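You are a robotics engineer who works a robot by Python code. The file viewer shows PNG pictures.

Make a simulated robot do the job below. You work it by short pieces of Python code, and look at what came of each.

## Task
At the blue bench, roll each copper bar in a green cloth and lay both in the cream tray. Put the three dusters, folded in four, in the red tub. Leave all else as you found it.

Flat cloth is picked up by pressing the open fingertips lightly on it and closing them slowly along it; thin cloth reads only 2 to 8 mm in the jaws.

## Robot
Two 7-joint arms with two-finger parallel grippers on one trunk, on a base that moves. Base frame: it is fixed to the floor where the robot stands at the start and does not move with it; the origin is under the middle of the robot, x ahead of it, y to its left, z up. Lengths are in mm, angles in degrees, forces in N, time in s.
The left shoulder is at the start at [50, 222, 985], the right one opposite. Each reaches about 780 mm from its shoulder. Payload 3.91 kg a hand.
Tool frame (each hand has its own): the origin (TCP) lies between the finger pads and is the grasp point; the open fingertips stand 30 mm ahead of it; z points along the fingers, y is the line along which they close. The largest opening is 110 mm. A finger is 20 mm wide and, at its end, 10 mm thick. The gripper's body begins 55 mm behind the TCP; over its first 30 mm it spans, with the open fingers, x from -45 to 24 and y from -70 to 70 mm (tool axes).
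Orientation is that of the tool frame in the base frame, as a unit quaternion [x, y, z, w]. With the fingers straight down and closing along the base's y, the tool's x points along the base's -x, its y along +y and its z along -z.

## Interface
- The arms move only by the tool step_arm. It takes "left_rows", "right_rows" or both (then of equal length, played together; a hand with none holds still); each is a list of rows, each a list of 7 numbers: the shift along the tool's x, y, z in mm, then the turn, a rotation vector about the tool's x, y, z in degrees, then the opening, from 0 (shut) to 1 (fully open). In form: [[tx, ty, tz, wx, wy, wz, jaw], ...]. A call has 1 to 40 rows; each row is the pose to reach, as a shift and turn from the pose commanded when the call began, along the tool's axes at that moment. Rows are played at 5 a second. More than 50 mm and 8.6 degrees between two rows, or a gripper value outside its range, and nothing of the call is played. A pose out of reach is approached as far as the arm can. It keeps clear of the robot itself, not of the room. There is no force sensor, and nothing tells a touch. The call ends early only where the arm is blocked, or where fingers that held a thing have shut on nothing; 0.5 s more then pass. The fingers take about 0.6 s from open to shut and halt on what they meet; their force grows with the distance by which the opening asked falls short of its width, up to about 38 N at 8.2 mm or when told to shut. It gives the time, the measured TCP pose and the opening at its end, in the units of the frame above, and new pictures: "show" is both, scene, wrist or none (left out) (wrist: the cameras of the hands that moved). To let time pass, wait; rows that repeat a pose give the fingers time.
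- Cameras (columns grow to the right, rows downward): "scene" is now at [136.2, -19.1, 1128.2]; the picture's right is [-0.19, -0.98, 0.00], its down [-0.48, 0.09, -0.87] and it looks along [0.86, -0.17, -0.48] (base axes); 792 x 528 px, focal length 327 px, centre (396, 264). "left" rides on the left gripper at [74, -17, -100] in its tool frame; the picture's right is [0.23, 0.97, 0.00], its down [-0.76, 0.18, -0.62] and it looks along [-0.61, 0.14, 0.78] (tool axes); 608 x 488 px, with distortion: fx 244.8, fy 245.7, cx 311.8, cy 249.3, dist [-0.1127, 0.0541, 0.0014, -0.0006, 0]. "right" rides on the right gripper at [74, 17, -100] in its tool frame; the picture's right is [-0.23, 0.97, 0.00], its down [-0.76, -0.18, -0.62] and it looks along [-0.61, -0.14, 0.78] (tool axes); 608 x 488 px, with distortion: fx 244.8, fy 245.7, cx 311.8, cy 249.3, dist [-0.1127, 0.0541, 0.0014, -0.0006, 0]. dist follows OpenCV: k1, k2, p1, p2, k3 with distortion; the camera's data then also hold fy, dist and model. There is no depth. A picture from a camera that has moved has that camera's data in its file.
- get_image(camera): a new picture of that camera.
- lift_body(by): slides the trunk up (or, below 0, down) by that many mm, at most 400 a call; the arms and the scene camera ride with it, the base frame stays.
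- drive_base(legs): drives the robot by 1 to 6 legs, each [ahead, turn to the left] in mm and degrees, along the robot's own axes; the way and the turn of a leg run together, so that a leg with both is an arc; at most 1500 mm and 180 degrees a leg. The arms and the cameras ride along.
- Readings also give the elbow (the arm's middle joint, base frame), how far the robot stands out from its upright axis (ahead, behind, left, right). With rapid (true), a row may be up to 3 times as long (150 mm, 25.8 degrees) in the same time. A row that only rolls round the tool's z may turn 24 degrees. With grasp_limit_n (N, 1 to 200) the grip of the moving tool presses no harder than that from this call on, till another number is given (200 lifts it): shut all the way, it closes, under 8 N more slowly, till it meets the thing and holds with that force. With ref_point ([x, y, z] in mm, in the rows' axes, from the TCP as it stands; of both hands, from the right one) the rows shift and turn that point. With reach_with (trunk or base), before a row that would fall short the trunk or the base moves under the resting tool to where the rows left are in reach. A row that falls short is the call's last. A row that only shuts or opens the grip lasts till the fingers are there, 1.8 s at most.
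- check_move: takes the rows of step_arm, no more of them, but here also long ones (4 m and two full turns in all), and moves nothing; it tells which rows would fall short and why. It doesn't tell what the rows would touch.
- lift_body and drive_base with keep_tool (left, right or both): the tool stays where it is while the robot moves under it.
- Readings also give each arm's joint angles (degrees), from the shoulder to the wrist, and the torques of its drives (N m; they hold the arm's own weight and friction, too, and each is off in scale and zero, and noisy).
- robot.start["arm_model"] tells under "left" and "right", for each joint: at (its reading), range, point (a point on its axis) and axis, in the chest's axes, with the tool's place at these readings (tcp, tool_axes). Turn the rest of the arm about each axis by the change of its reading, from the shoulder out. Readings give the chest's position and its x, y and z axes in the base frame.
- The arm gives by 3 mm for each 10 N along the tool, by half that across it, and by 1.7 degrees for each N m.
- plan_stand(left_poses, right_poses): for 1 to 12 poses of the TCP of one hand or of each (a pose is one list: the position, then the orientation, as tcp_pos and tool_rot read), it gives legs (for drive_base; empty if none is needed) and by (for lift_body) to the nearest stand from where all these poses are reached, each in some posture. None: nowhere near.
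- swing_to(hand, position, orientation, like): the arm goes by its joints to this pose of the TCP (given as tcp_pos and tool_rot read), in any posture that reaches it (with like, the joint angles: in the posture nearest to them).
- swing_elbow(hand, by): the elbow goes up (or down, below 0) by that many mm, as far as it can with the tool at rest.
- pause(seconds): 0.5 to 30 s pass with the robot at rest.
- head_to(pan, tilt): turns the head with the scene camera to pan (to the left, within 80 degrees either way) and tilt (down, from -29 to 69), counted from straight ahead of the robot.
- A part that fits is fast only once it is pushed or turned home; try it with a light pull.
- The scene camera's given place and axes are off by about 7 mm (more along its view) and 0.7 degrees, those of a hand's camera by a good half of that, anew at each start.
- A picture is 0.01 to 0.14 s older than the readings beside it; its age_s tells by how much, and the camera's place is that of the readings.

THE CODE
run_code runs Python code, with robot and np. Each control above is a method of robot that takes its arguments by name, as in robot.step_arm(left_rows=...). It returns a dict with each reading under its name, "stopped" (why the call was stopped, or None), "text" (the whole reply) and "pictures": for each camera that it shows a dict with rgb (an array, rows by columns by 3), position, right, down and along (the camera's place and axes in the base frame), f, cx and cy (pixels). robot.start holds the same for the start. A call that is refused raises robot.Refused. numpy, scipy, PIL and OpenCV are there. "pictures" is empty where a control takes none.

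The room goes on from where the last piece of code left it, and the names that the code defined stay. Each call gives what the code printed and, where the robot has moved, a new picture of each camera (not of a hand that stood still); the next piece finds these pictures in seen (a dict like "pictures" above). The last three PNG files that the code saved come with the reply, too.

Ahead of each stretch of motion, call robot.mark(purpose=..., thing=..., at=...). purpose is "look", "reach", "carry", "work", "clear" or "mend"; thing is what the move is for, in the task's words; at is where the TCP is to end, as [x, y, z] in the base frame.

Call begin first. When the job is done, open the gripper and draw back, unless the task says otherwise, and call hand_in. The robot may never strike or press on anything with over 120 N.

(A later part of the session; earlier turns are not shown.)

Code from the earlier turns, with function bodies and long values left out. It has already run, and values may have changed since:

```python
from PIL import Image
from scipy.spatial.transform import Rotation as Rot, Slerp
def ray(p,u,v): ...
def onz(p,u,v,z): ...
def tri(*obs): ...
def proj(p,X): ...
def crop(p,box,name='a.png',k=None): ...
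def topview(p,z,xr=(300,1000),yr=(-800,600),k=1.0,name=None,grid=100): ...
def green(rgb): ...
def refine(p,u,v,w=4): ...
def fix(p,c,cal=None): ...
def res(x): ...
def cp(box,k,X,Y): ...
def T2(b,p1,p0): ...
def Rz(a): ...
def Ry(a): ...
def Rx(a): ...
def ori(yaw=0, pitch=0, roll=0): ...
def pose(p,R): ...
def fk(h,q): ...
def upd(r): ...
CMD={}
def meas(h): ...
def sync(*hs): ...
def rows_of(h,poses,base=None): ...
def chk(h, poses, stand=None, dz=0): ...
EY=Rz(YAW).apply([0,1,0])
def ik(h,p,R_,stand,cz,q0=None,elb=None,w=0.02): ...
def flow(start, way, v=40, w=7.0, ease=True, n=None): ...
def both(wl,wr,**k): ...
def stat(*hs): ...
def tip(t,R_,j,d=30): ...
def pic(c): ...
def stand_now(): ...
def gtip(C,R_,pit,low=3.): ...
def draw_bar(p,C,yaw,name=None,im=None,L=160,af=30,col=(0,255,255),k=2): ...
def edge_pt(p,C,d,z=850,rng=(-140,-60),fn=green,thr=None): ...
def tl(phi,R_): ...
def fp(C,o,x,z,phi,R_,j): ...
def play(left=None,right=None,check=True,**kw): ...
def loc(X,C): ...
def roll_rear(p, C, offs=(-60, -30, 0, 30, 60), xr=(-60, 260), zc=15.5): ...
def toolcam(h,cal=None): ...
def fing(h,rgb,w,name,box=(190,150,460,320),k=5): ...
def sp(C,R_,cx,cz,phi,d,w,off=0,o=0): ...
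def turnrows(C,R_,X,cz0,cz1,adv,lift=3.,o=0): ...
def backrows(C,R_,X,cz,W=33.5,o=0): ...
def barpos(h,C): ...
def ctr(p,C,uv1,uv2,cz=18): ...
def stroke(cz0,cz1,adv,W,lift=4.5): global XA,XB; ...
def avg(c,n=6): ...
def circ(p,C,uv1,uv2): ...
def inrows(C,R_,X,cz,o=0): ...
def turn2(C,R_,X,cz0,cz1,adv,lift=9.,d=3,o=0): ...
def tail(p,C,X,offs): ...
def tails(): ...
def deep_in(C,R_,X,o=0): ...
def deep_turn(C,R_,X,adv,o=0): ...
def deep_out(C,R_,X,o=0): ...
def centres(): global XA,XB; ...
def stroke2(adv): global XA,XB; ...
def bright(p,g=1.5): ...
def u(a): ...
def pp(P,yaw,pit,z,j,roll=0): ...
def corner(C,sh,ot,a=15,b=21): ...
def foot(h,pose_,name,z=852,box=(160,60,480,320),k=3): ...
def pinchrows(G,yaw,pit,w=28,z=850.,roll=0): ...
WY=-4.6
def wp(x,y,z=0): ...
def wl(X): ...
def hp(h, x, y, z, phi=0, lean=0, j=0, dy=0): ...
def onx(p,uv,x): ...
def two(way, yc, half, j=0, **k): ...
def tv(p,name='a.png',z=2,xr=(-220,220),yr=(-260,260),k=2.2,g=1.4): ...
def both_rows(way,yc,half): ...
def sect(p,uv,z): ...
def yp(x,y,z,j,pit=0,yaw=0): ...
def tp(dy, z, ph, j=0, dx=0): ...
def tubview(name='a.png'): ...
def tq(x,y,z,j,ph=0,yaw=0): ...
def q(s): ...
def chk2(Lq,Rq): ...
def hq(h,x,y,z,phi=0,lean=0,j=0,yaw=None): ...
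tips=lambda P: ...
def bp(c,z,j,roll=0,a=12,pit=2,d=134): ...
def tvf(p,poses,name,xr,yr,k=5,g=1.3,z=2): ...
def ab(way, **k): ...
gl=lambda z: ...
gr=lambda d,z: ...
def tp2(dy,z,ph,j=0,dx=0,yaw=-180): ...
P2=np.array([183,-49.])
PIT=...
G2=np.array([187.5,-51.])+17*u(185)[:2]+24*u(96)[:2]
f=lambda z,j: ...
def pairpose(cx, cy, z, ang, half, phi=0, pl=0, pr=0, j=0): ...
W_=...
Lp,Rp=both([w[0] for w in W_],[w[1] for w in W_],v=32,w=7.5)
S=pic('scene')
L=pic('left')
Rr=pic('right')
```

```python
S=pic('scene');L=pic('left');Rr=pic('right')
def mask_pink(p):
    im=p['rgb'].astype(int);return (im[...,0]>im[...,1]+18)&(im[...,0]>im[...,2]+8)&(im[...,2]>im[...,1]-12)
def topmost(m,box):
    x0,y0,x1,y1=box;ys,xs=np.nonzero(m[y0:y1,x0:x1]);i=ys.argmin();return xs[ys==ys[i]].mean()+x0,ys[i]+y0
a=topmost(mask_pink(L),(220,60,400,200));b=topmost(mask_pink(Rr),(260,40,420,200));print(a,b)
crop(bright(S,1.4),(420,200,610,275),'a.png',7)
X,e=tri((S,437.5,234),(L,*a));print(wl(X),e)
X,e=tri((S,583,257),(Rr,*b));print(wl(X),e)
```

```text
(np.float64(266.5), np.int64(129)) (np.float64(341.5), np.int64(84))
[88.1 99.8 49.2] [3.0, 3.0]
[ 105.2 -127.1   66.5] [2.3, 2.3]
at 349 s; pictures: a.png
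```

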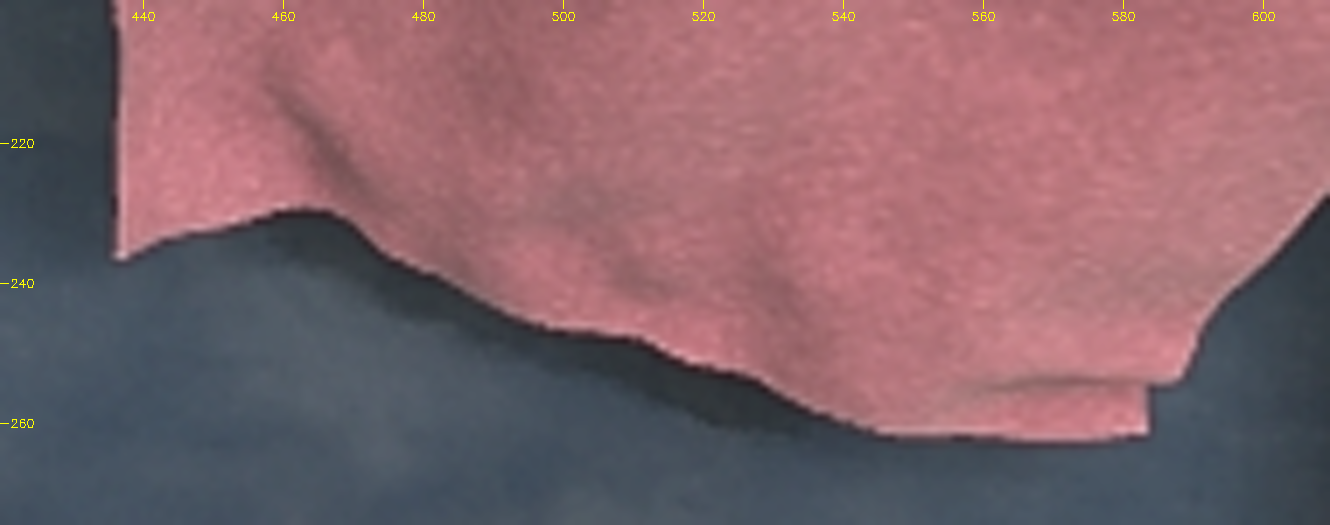

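```python
def pw(way,yc=0,half=106,ang=90,pl=0,pr=4,j=0,**k):
    W_=[pairpose(x,yc,z,ang,half,ph,pl,pr,j) for x,z,ph in way]
    return both([w[0] for w in W_],[w[1] for w in W_],**k)
Lp,Rp=pw([(125,248,-12),(118,222,-11),(82,210,-8),(40,196,-5),(-15,150,-2),(-76,93,0)],v=20)
print(len(Lp),chk2(Lp,Rp))
robot.mark(purpose='work',thing='pink duster',at=[float(v) for v in Rp[-1][0]])
play(Lp,Rp)
S=pic('scene');tv(S,'a.png',xr=(-130,160),yr=(-200,200),k=3)
Rr=pic('right');L=pic('left')
tv(L,'b.png',xr=(-130,160),yr=(0,200),k=3,g=1.2);tv(Rr,'c.png',xr=(-130,160),yr=(-200,0),k=3,g=1.5);
```

```text
17 every row is in reach
left t 352.9 tcp [533.3 -47.8 971.9] err [ 0.6  0.4 -1.1] [ 0.1  0.4 -0. ] w 2.2 q [86, 38, -99, 126, 81, -83, -1] chest z 1222.1
right t 352.9 tcp [ 516.  -261.1  972.7] err [ 0.4  0.5 -0.2] [-0.3 -0.2  0.1] w 2.2 q [88, 41, -101, 128, 81, -77, -3] chest z 1222.1
at 353 s; pictures: scene, right, left, a.png, b.png, c.png
```

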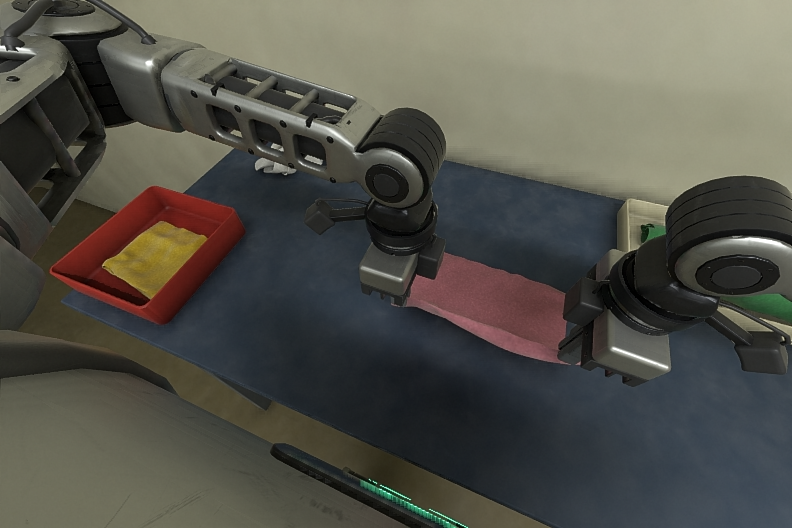

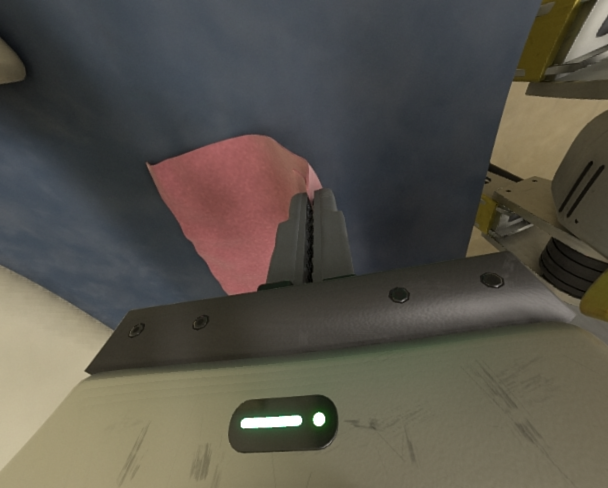

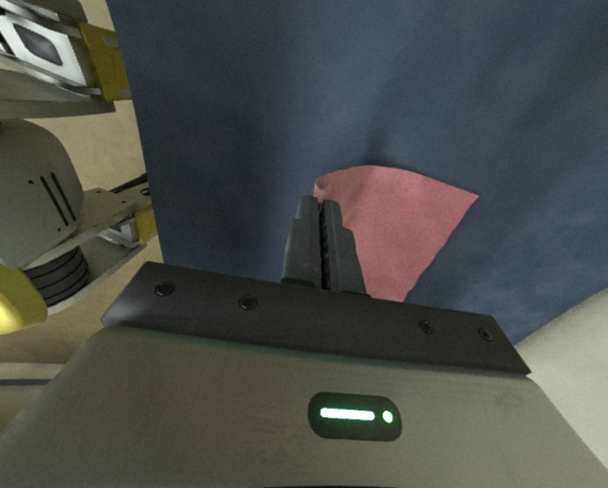

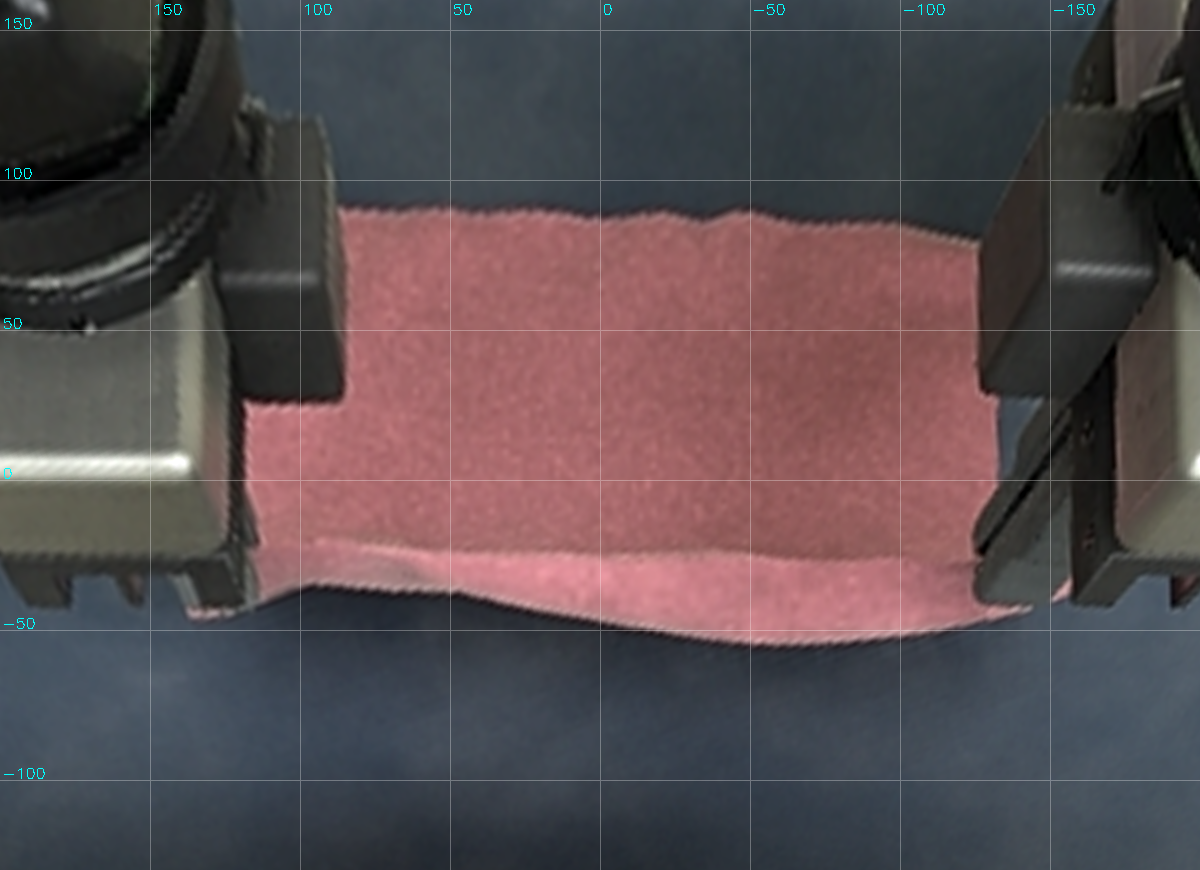

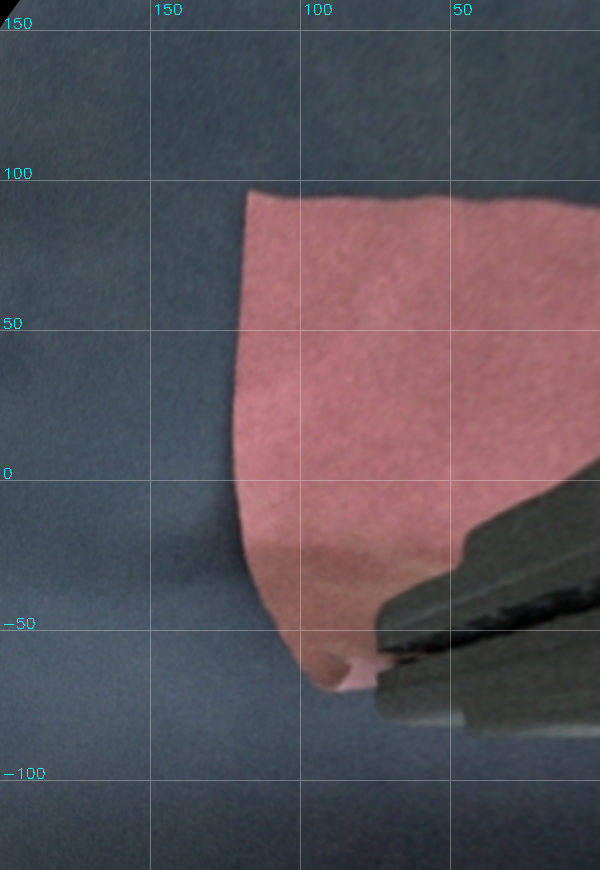

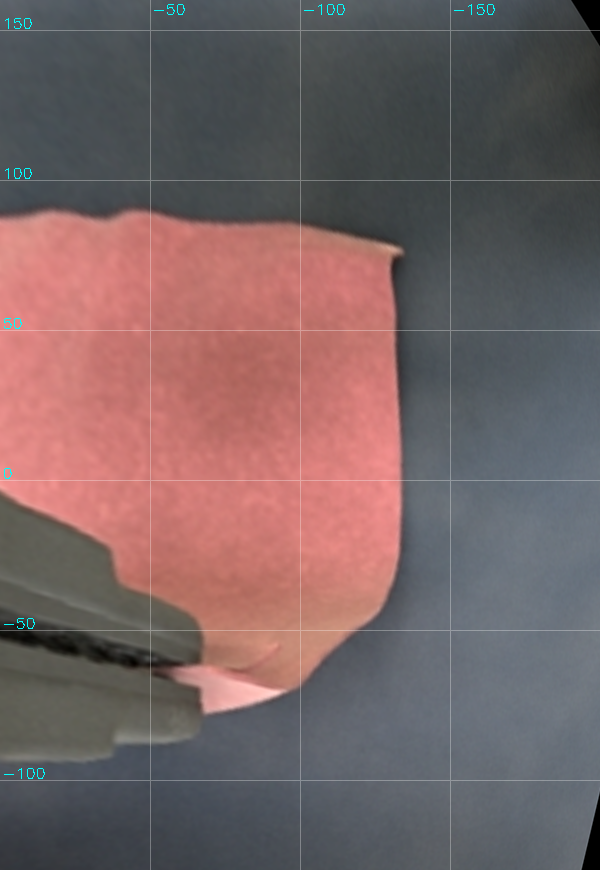

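```python
W_=[pairpose(x,yc,z,ang,106,0,0,4) for x,z,yc,ang in[(-55,87,-1,89.5),(-20,86,-2,89),(18,65,-3,88.5),(42,37,-4,88.3),(53,14,-4,88.2)]]
Lp,Rp=both([w[0] for w in W_],[w[1] for w in W_],v=20)
robot.mark(purpose='work',thing='pink duster',at=[float(v) for v in Rp[-1][0]])
play(Lp,Rp)
S=pic('scene');tv(S,'a.png',xr=(-100,160),yr=(-200,200),k=3)
Rr=pic('right');L=pic('left')
Image.fromarray(np.hstack([tv(L,None,xr=(-70,130),yr=(20,160),k=4,g=1.2),tv(Rr,None,xr=(-70,130),yr=(-170,-30),k=4,g=1.5)])).save('b.png')
```

```text
left t 355.7 tcp [664.3 -63.  892.8] err [-0.  -0.1 -1.2] [ 0.2 -0.   0.2] w 2.2 q [78, 28, -100, 90, 79, -75, -27] chest z 1225.3
right t 355.7 tcp [ 640.4 -275.7  893.7] err [-0.1 -0.  -0.2] [-0.2 -0.  -0.2] w 2.2 q [80, 32, -103, 93, 82, -69, -24] chest z 1225.3
at 356 s; pictures: scene, right, left, a.png, b.png
```

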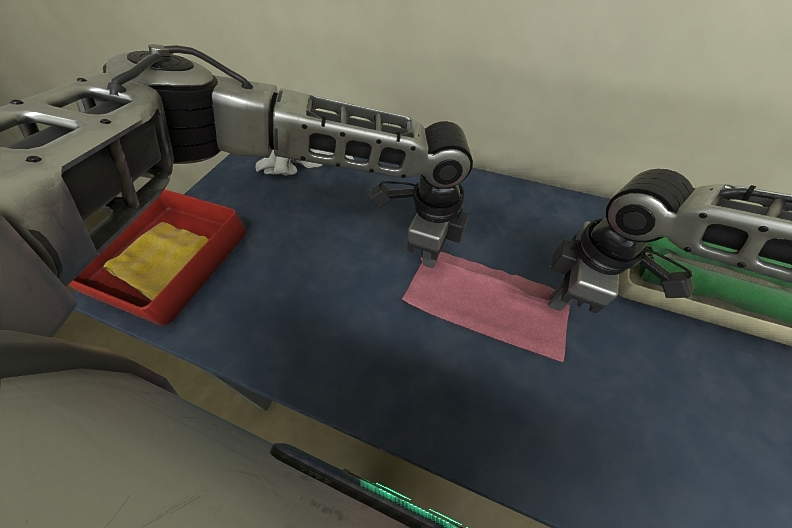

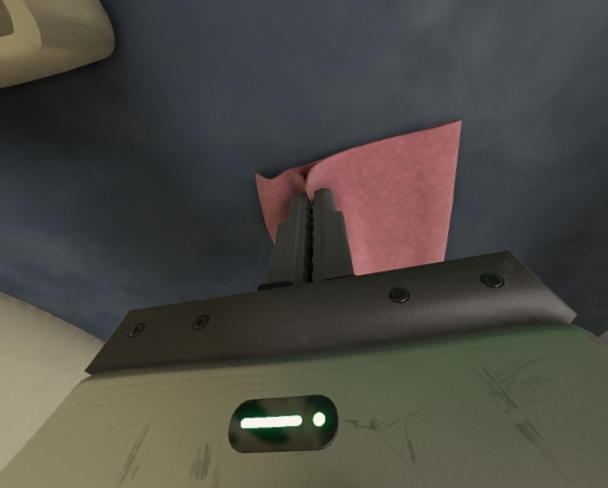

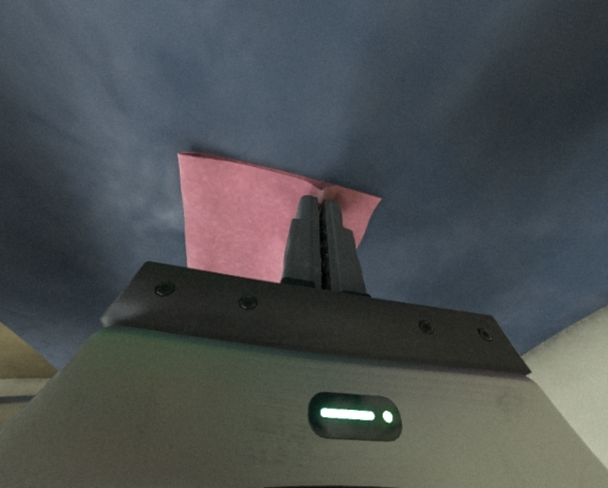

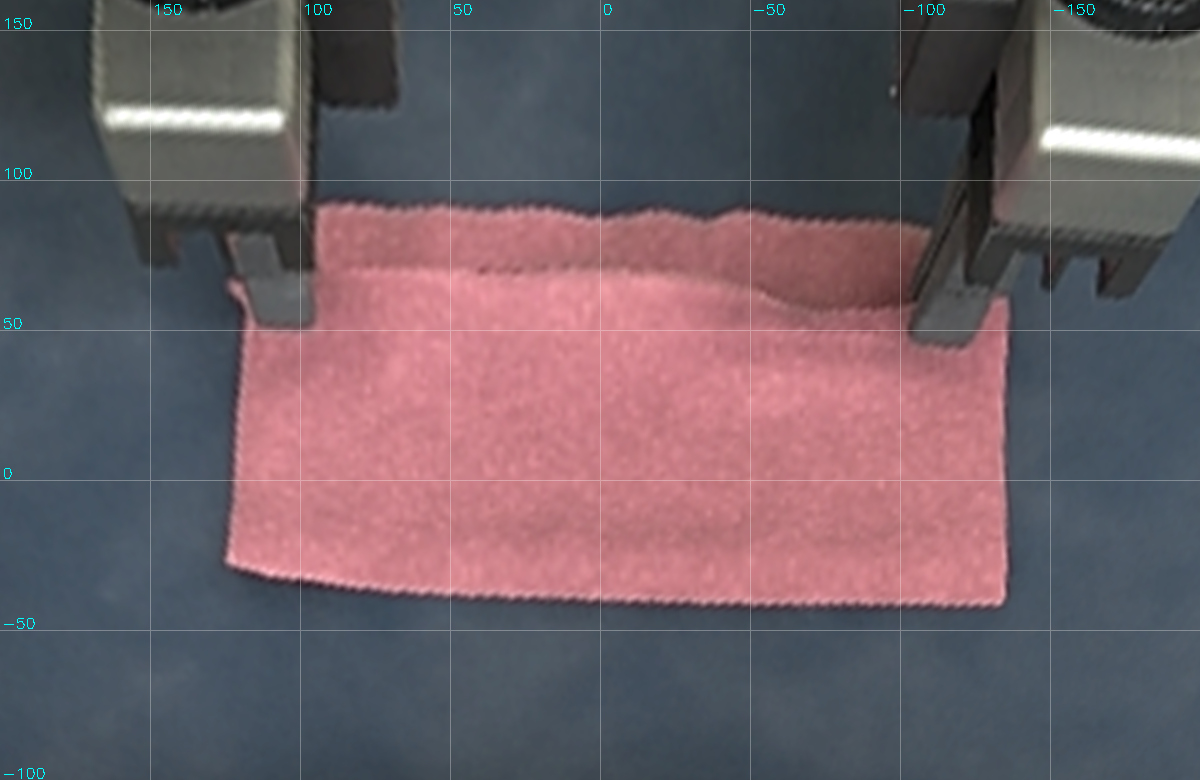

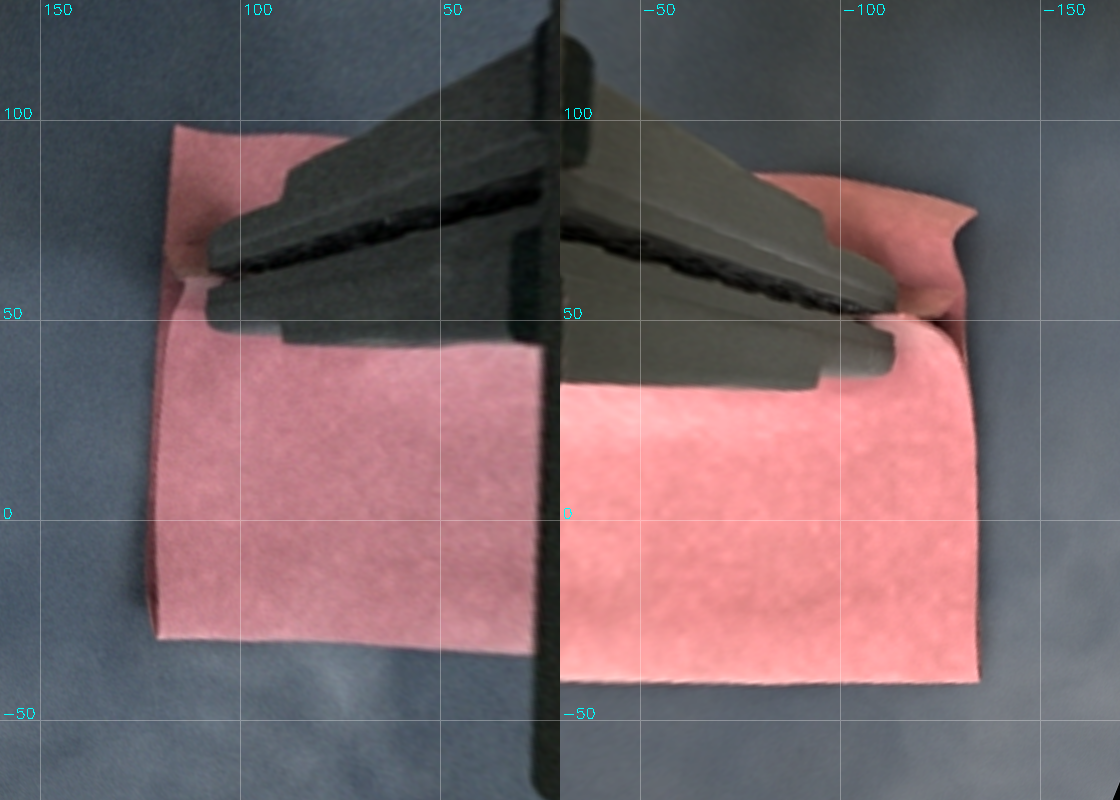

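```python
rows=[(54,5,0),(57,4,7),(61,4,15),(67,4,20),(76,5,20),(84,10,20),(88,24,22)]
W_=[pairpose(x,-4,z,88.2,106,0,0,4,j) for x,z,j in rows]
Lp=[w[0] for w in W_];Rp=[w[1] for w in W_]
Lp+=flow(Lp[-1],[hq('left',50,70,50,0,0,30,-55),hq('left',-20,-4,36,0,0,38,-2)],v=30,w=8.2)
Rp+=flow(Rp[-1],[hq('right',60,-170,70,0,0,26,88),hq('right',0,-270,85,0,0,28,80)],v=30)
robot.mark(purpose='clear',thing='pink duster',at=[float(v) for v in Lp[-1][0]])
play(Lp,Rp)
S=pic('scene');L=pic('left')
tv(S,'a.png',xr=(-100,160),yr=(-200,200),k=3);tvf(L,[hq('left',-20,-4,0,0,0,38,-2)],'b.png',(-100,160),(-200,200),k=3,g=1.2);
```

```text
left t 360.2 tcp [ 580.3 -162.5  915.2] err [ 0.6 -0.1 -0.8] [-0.1  0.2  0.1] w 36.7 q [77, 15, -97, 98, 76, -82, 84] chest z 1222.3
right t 360.2 tcp [ 578.6 -428.4  965.3] err [0.3 0.7 0.3] [-0.1  0.2 -0.2] w 25.9 q [90, 62, -104, 113, 85, -78, -28] chest z 1222.3
at 360 s; pictures: scene, right, left, a.png, b.png
```

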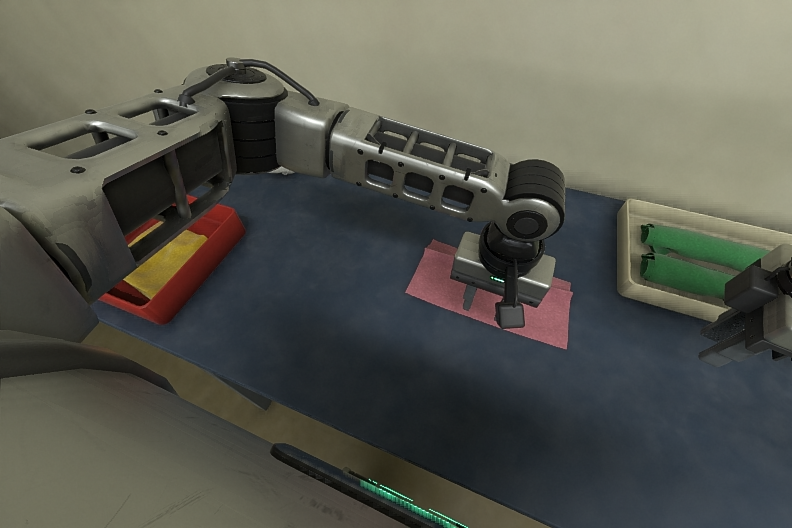

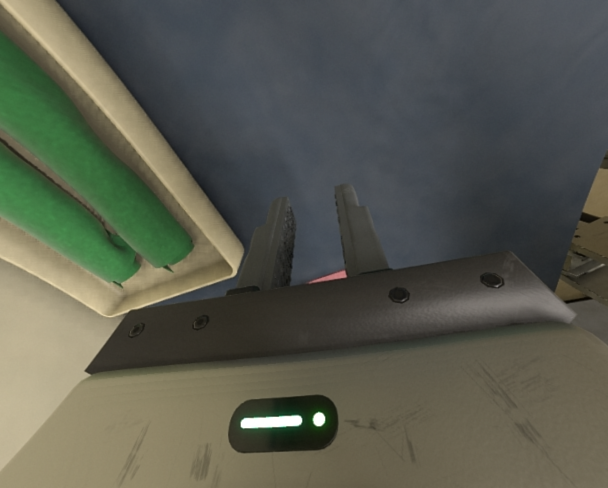

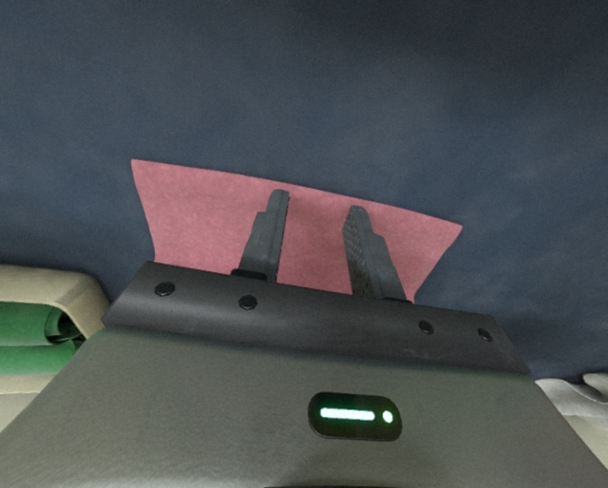

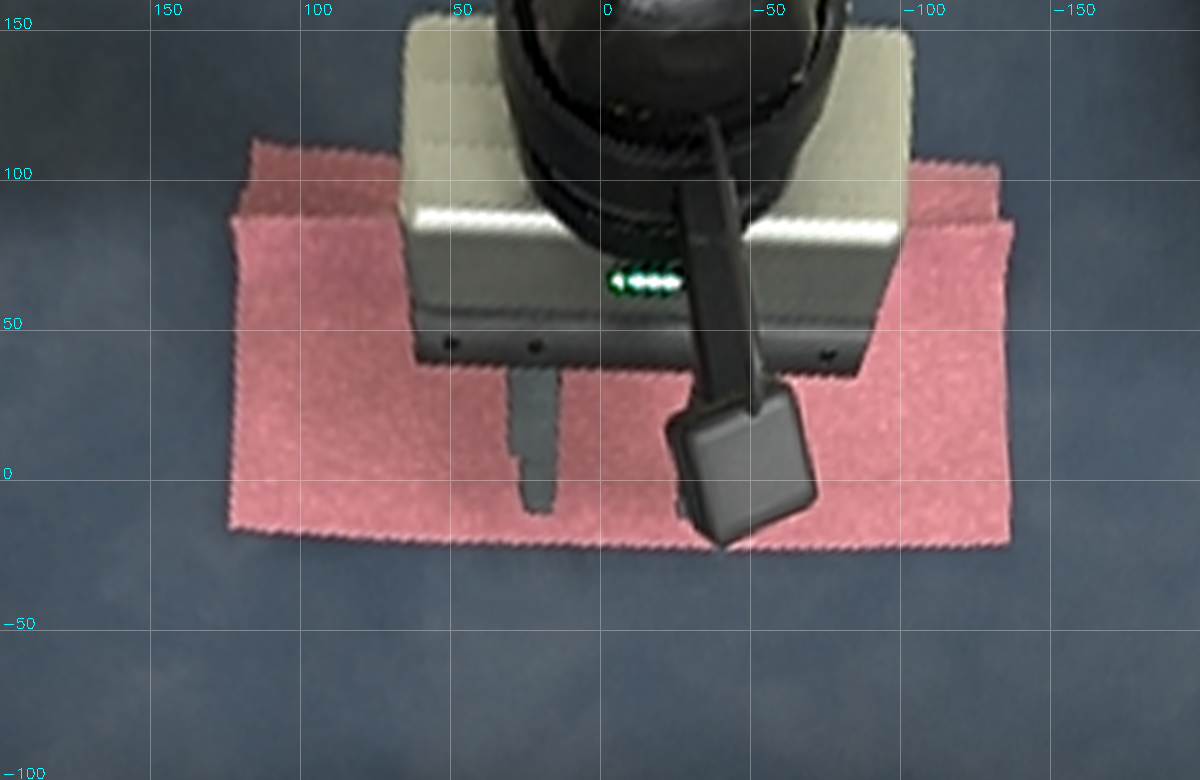

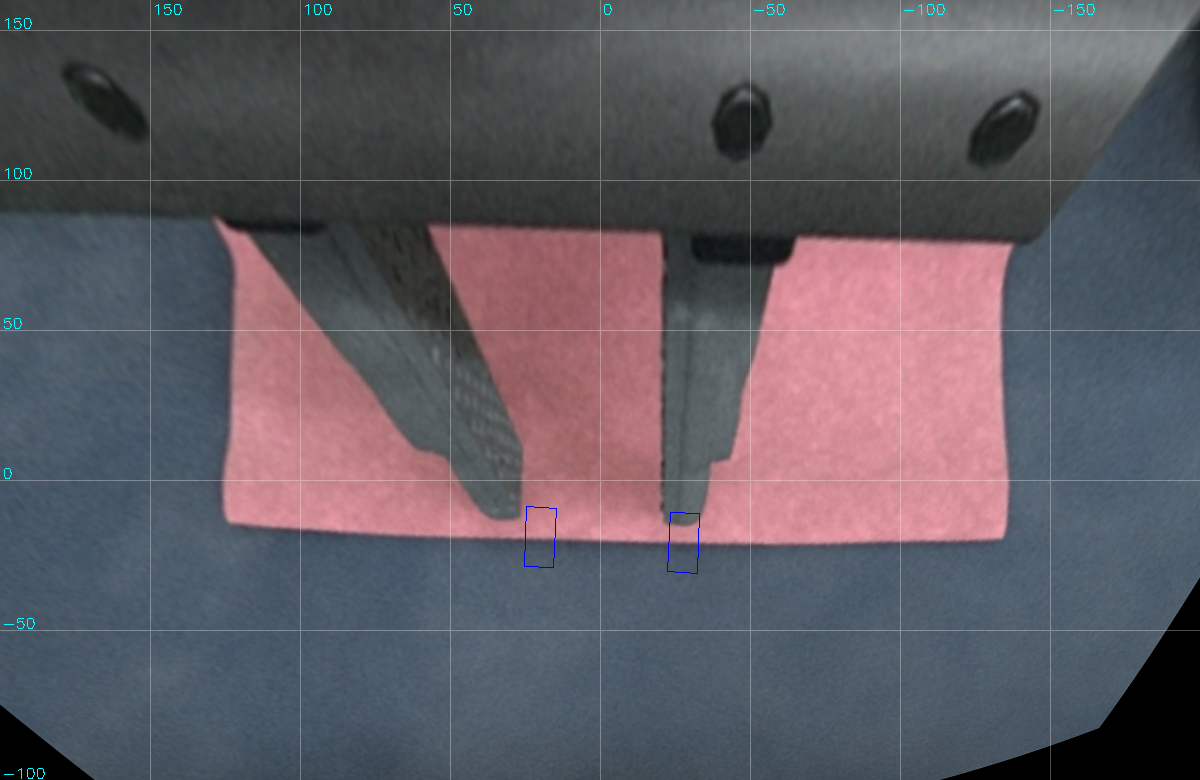

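```python
ims=[pic('scene')['rgb'].astype(float) for _ in range(4)]
S['rgb']=np.mean(ims,0).astype(np.uint8)
crop(bright(S,1.7),(395,230,475,300),'a.png',12);crop(bright(S,1.7),(530,265,590,325),'b.png',12)
Rr=pic('right');crop(bright(Rr,1.8),(280,250,400,300),'c.png',8)
```

```text
at 360 s; pictures: a.png, b.png, c.png
```

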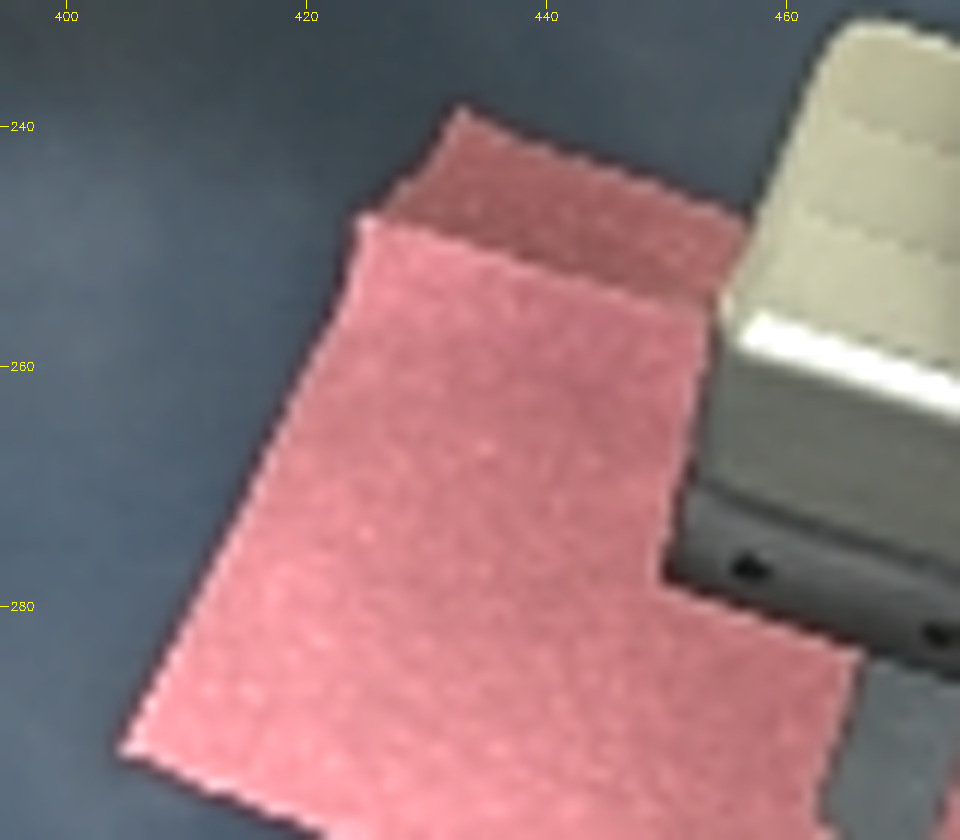

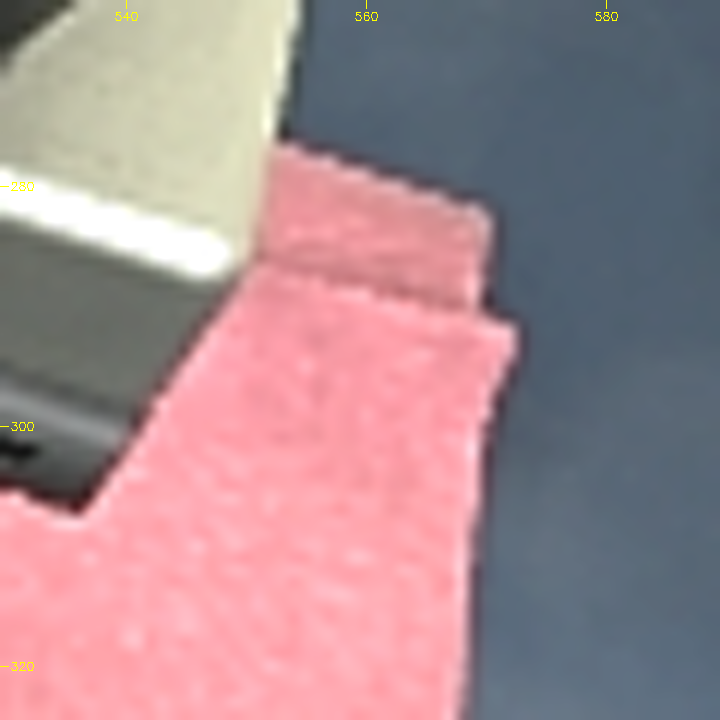

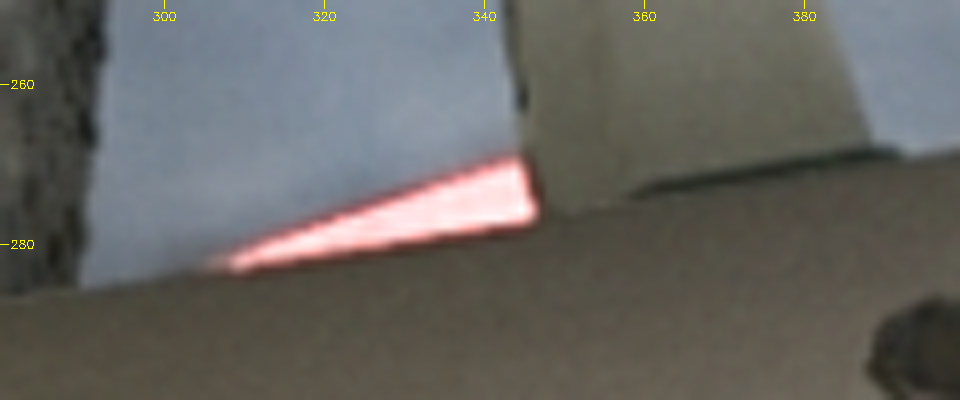

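```python
T0=np.array([-20.5,-5.3]);TD=u(-1)[:2];TY=-1
def f(s,z,j,dy=0): P=T0+s*TD;return hq('left',P[0],P[1]+dy,z,0,0,j,TY)
Lp=[f(12,24,38),f(17,10,38),f(17,2,38),f(17,-1,38)]+[f(17,-1,j) for j in(34,29.5,25,20.5,16,11.5,6,0,0)]
robot.mark(purpose='work',thing='pink duster',at=[float(v) for v in f(22,42,0)[0]])
play(Lp+[f(17,6,0),f(18,18,0),f(20,32,0),f(22,42,0)])
L=pic('left');S=pic('scene')
tv(L,'a.png',xr=(-100,160),yr=(-200,200),k=3,g=1.2);tv(S,'b.png',xr=(-100,160),yr=(-200,200),k=3);
```

```text
left t 370.5 tcp [ 601.5 -164.9  921.5] err [ 0.5  0.9 -0.5] [-0.2  0.2  0.2] w 3.6 q [77, 14, -95, 94, 77, -82, 81] chest z 1222.3
at 370 s; pictures: scene, left, a.png, b.png
```

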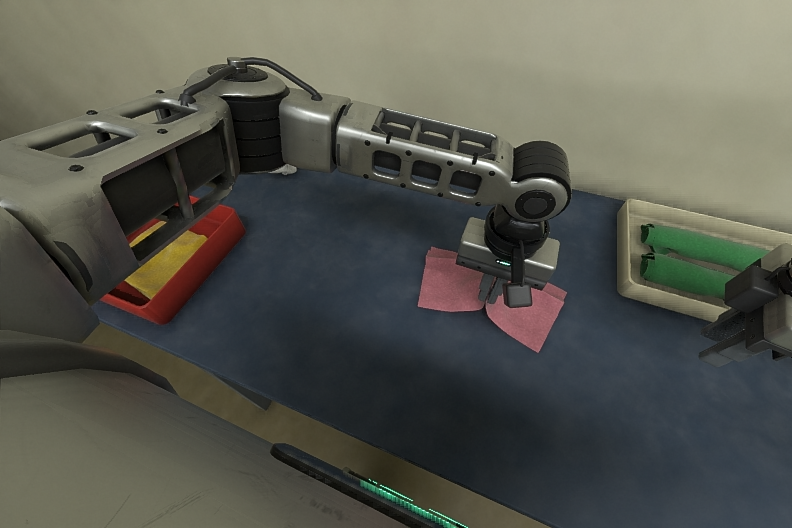

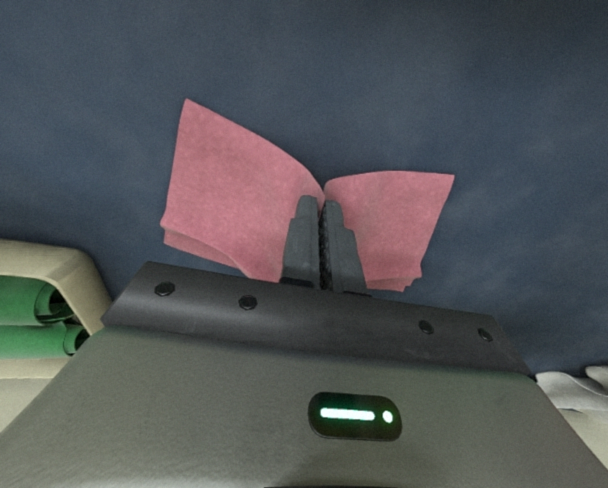

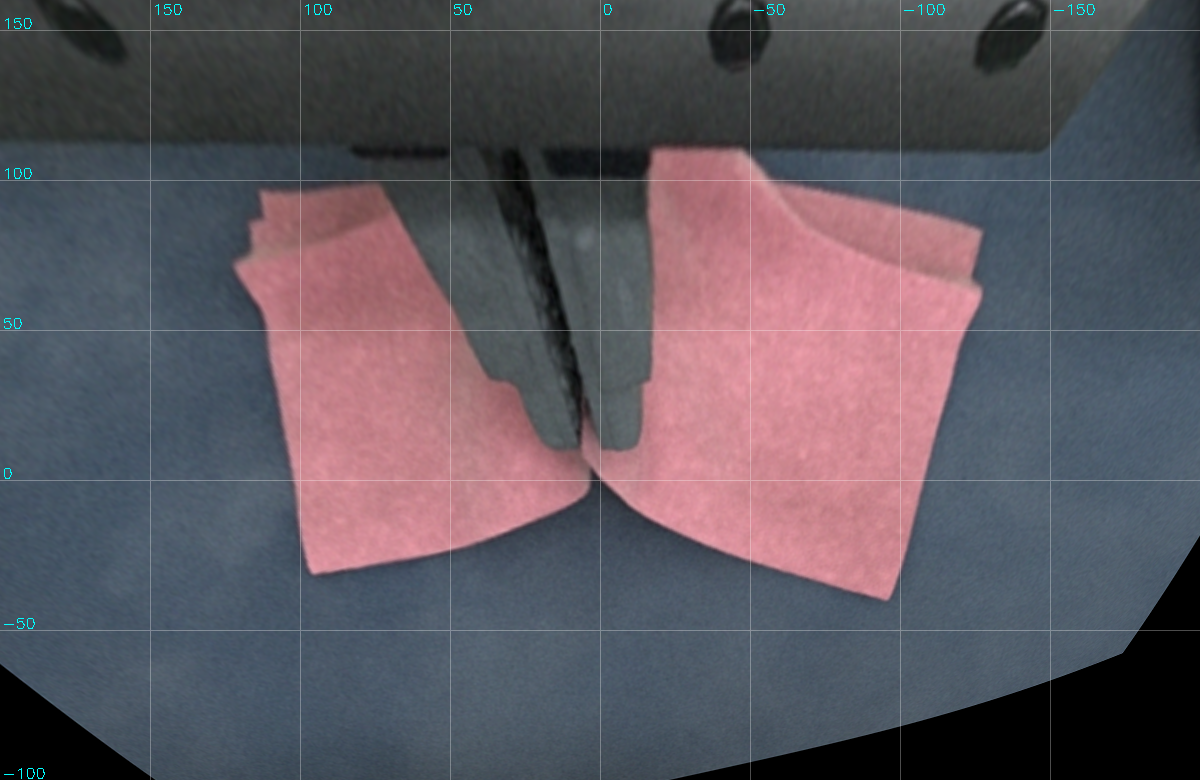

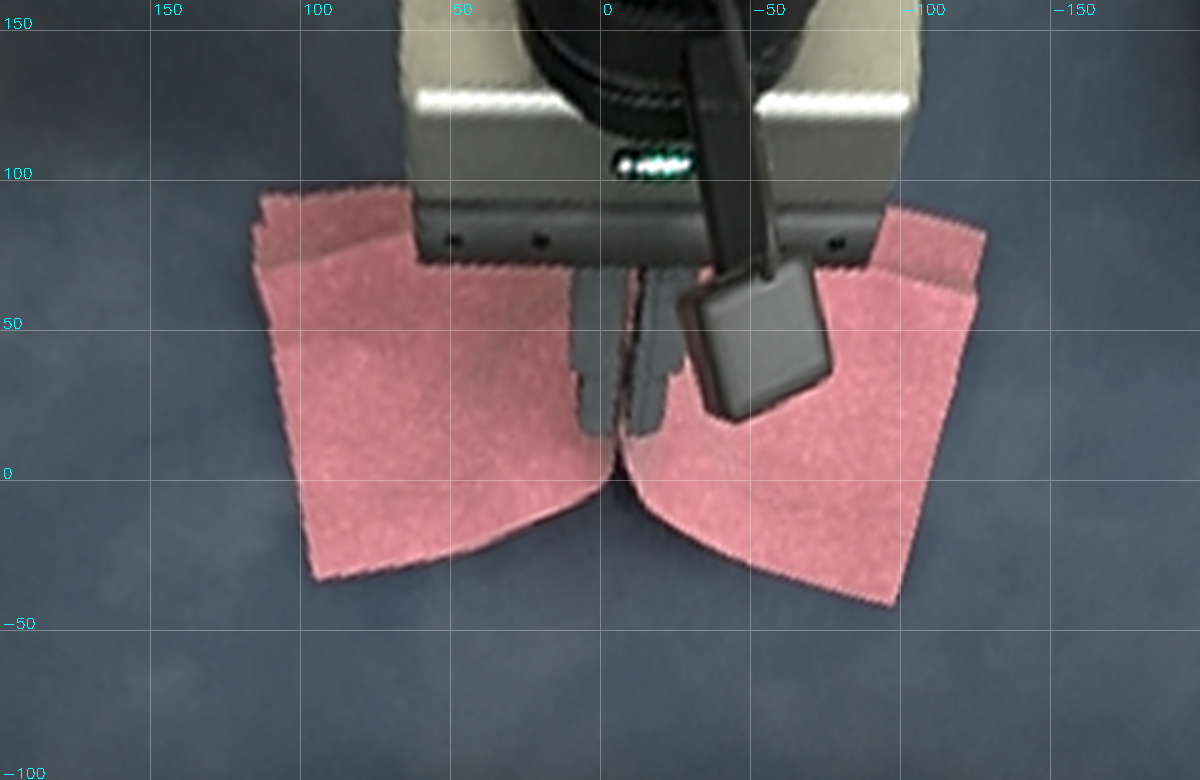

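```python
Lp=[f(22,36,0),f(22,34,20),f(24,34,42),f(42,32,42),f(56,22,42),f(58,10,42),f(58,3,42),f(58,0,42)]
robot.mark(purpose='reach',thing='pink duster',at=[float(v) for v in f(58,0,0)[0]])
play(Lp)
L=pic('left');S=pic('scene')
tv(L,'a.png',xr=(-100,160),yr=(-200,200),k=3,g=1.2);tv(S,'b.png',xr=(-100,160),yr=(-200,200),k=3);
```

```text
left t 372.3 tcp [ 636.8 -169.5  882.1] err [-0.1 -0.2  2.1] [-0.1  0.1  0.2] w 41.8 q [74, 11, -97, 81, 75, -78, 72] chest z 1223.1
at 372 s; pictures: scene, left, a.png, b.png
```

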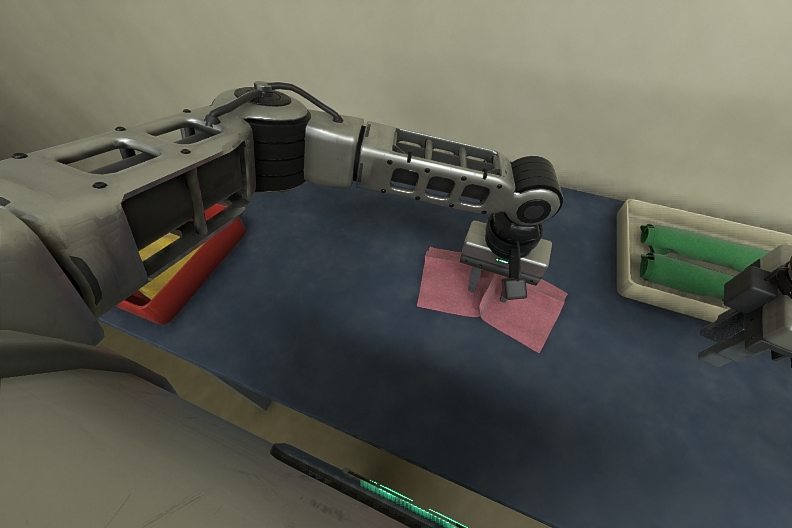

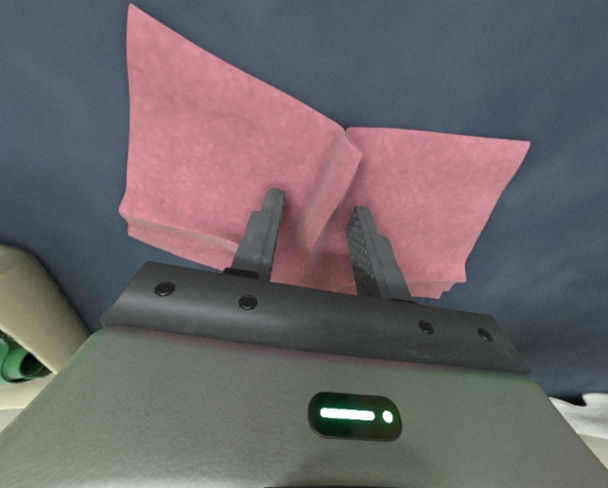

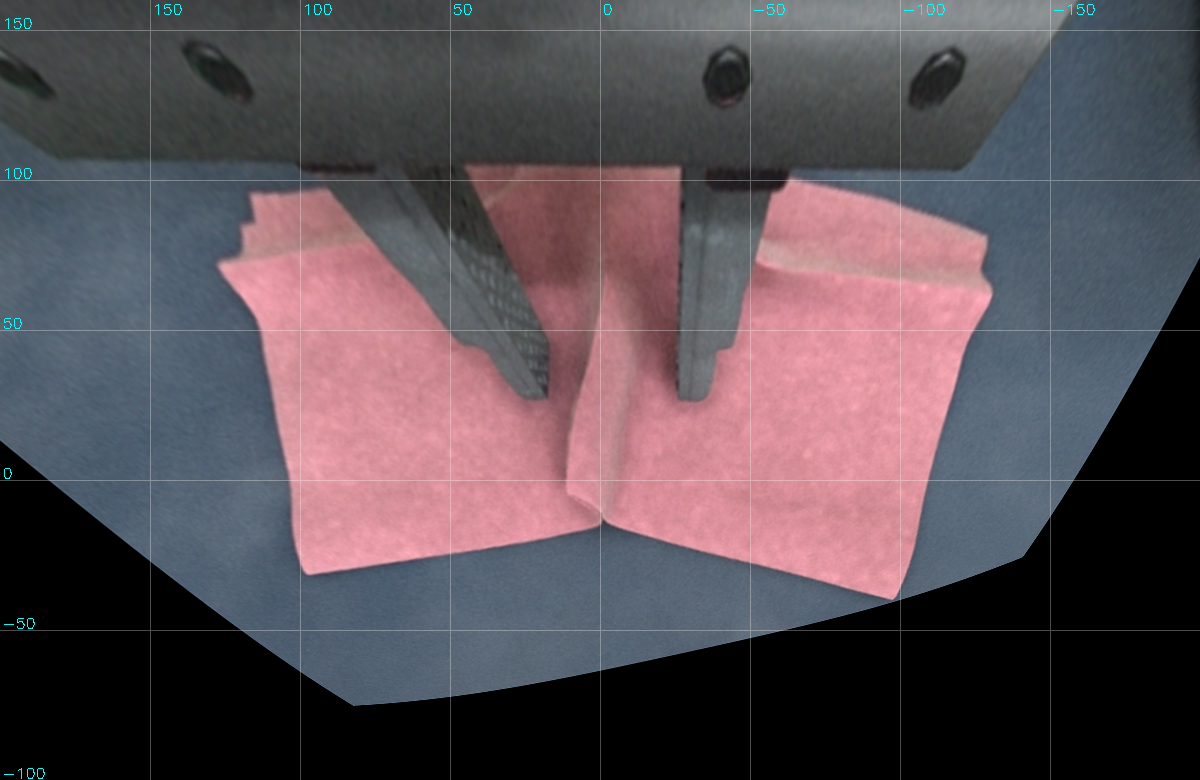

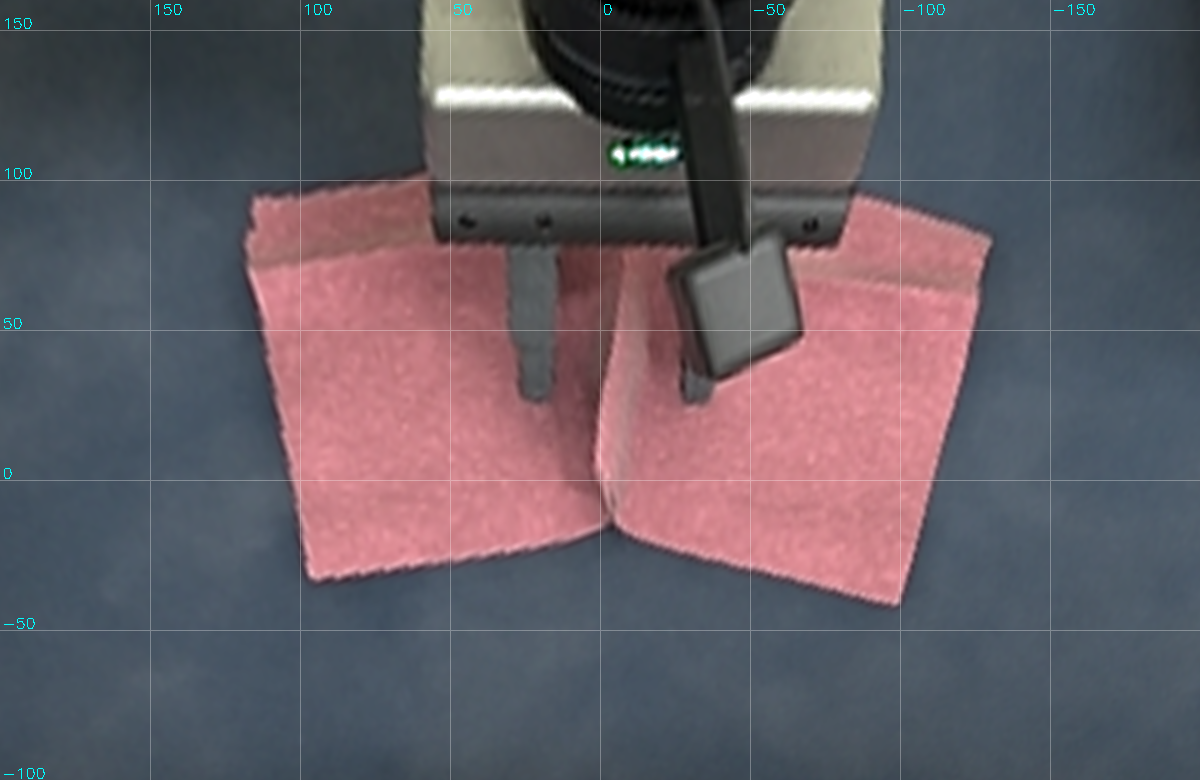

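```python
play([f(58,0,j) for j in(37,31,25,19,13,7,0,0)])
L=pic('left');S=pic('scene')
tv(L,'a.png',xr=(-100,160),yr=(-200,200),k=3,g=1.2);tv(S,'b.png',xr=(-100,160),yr=(-200,200),k=3);
```

```text
left t 374.9 tcp [ 637.  -169.6  882.2] err [ 0.1 -0.3  2.2] [-0.1  0.1 -0. ] w 4.3 q [74, 11, -97, 81, 75, -78, 72] chest z 1222.9
at 375 s; pictures: scene, left, a.png, b.png
```

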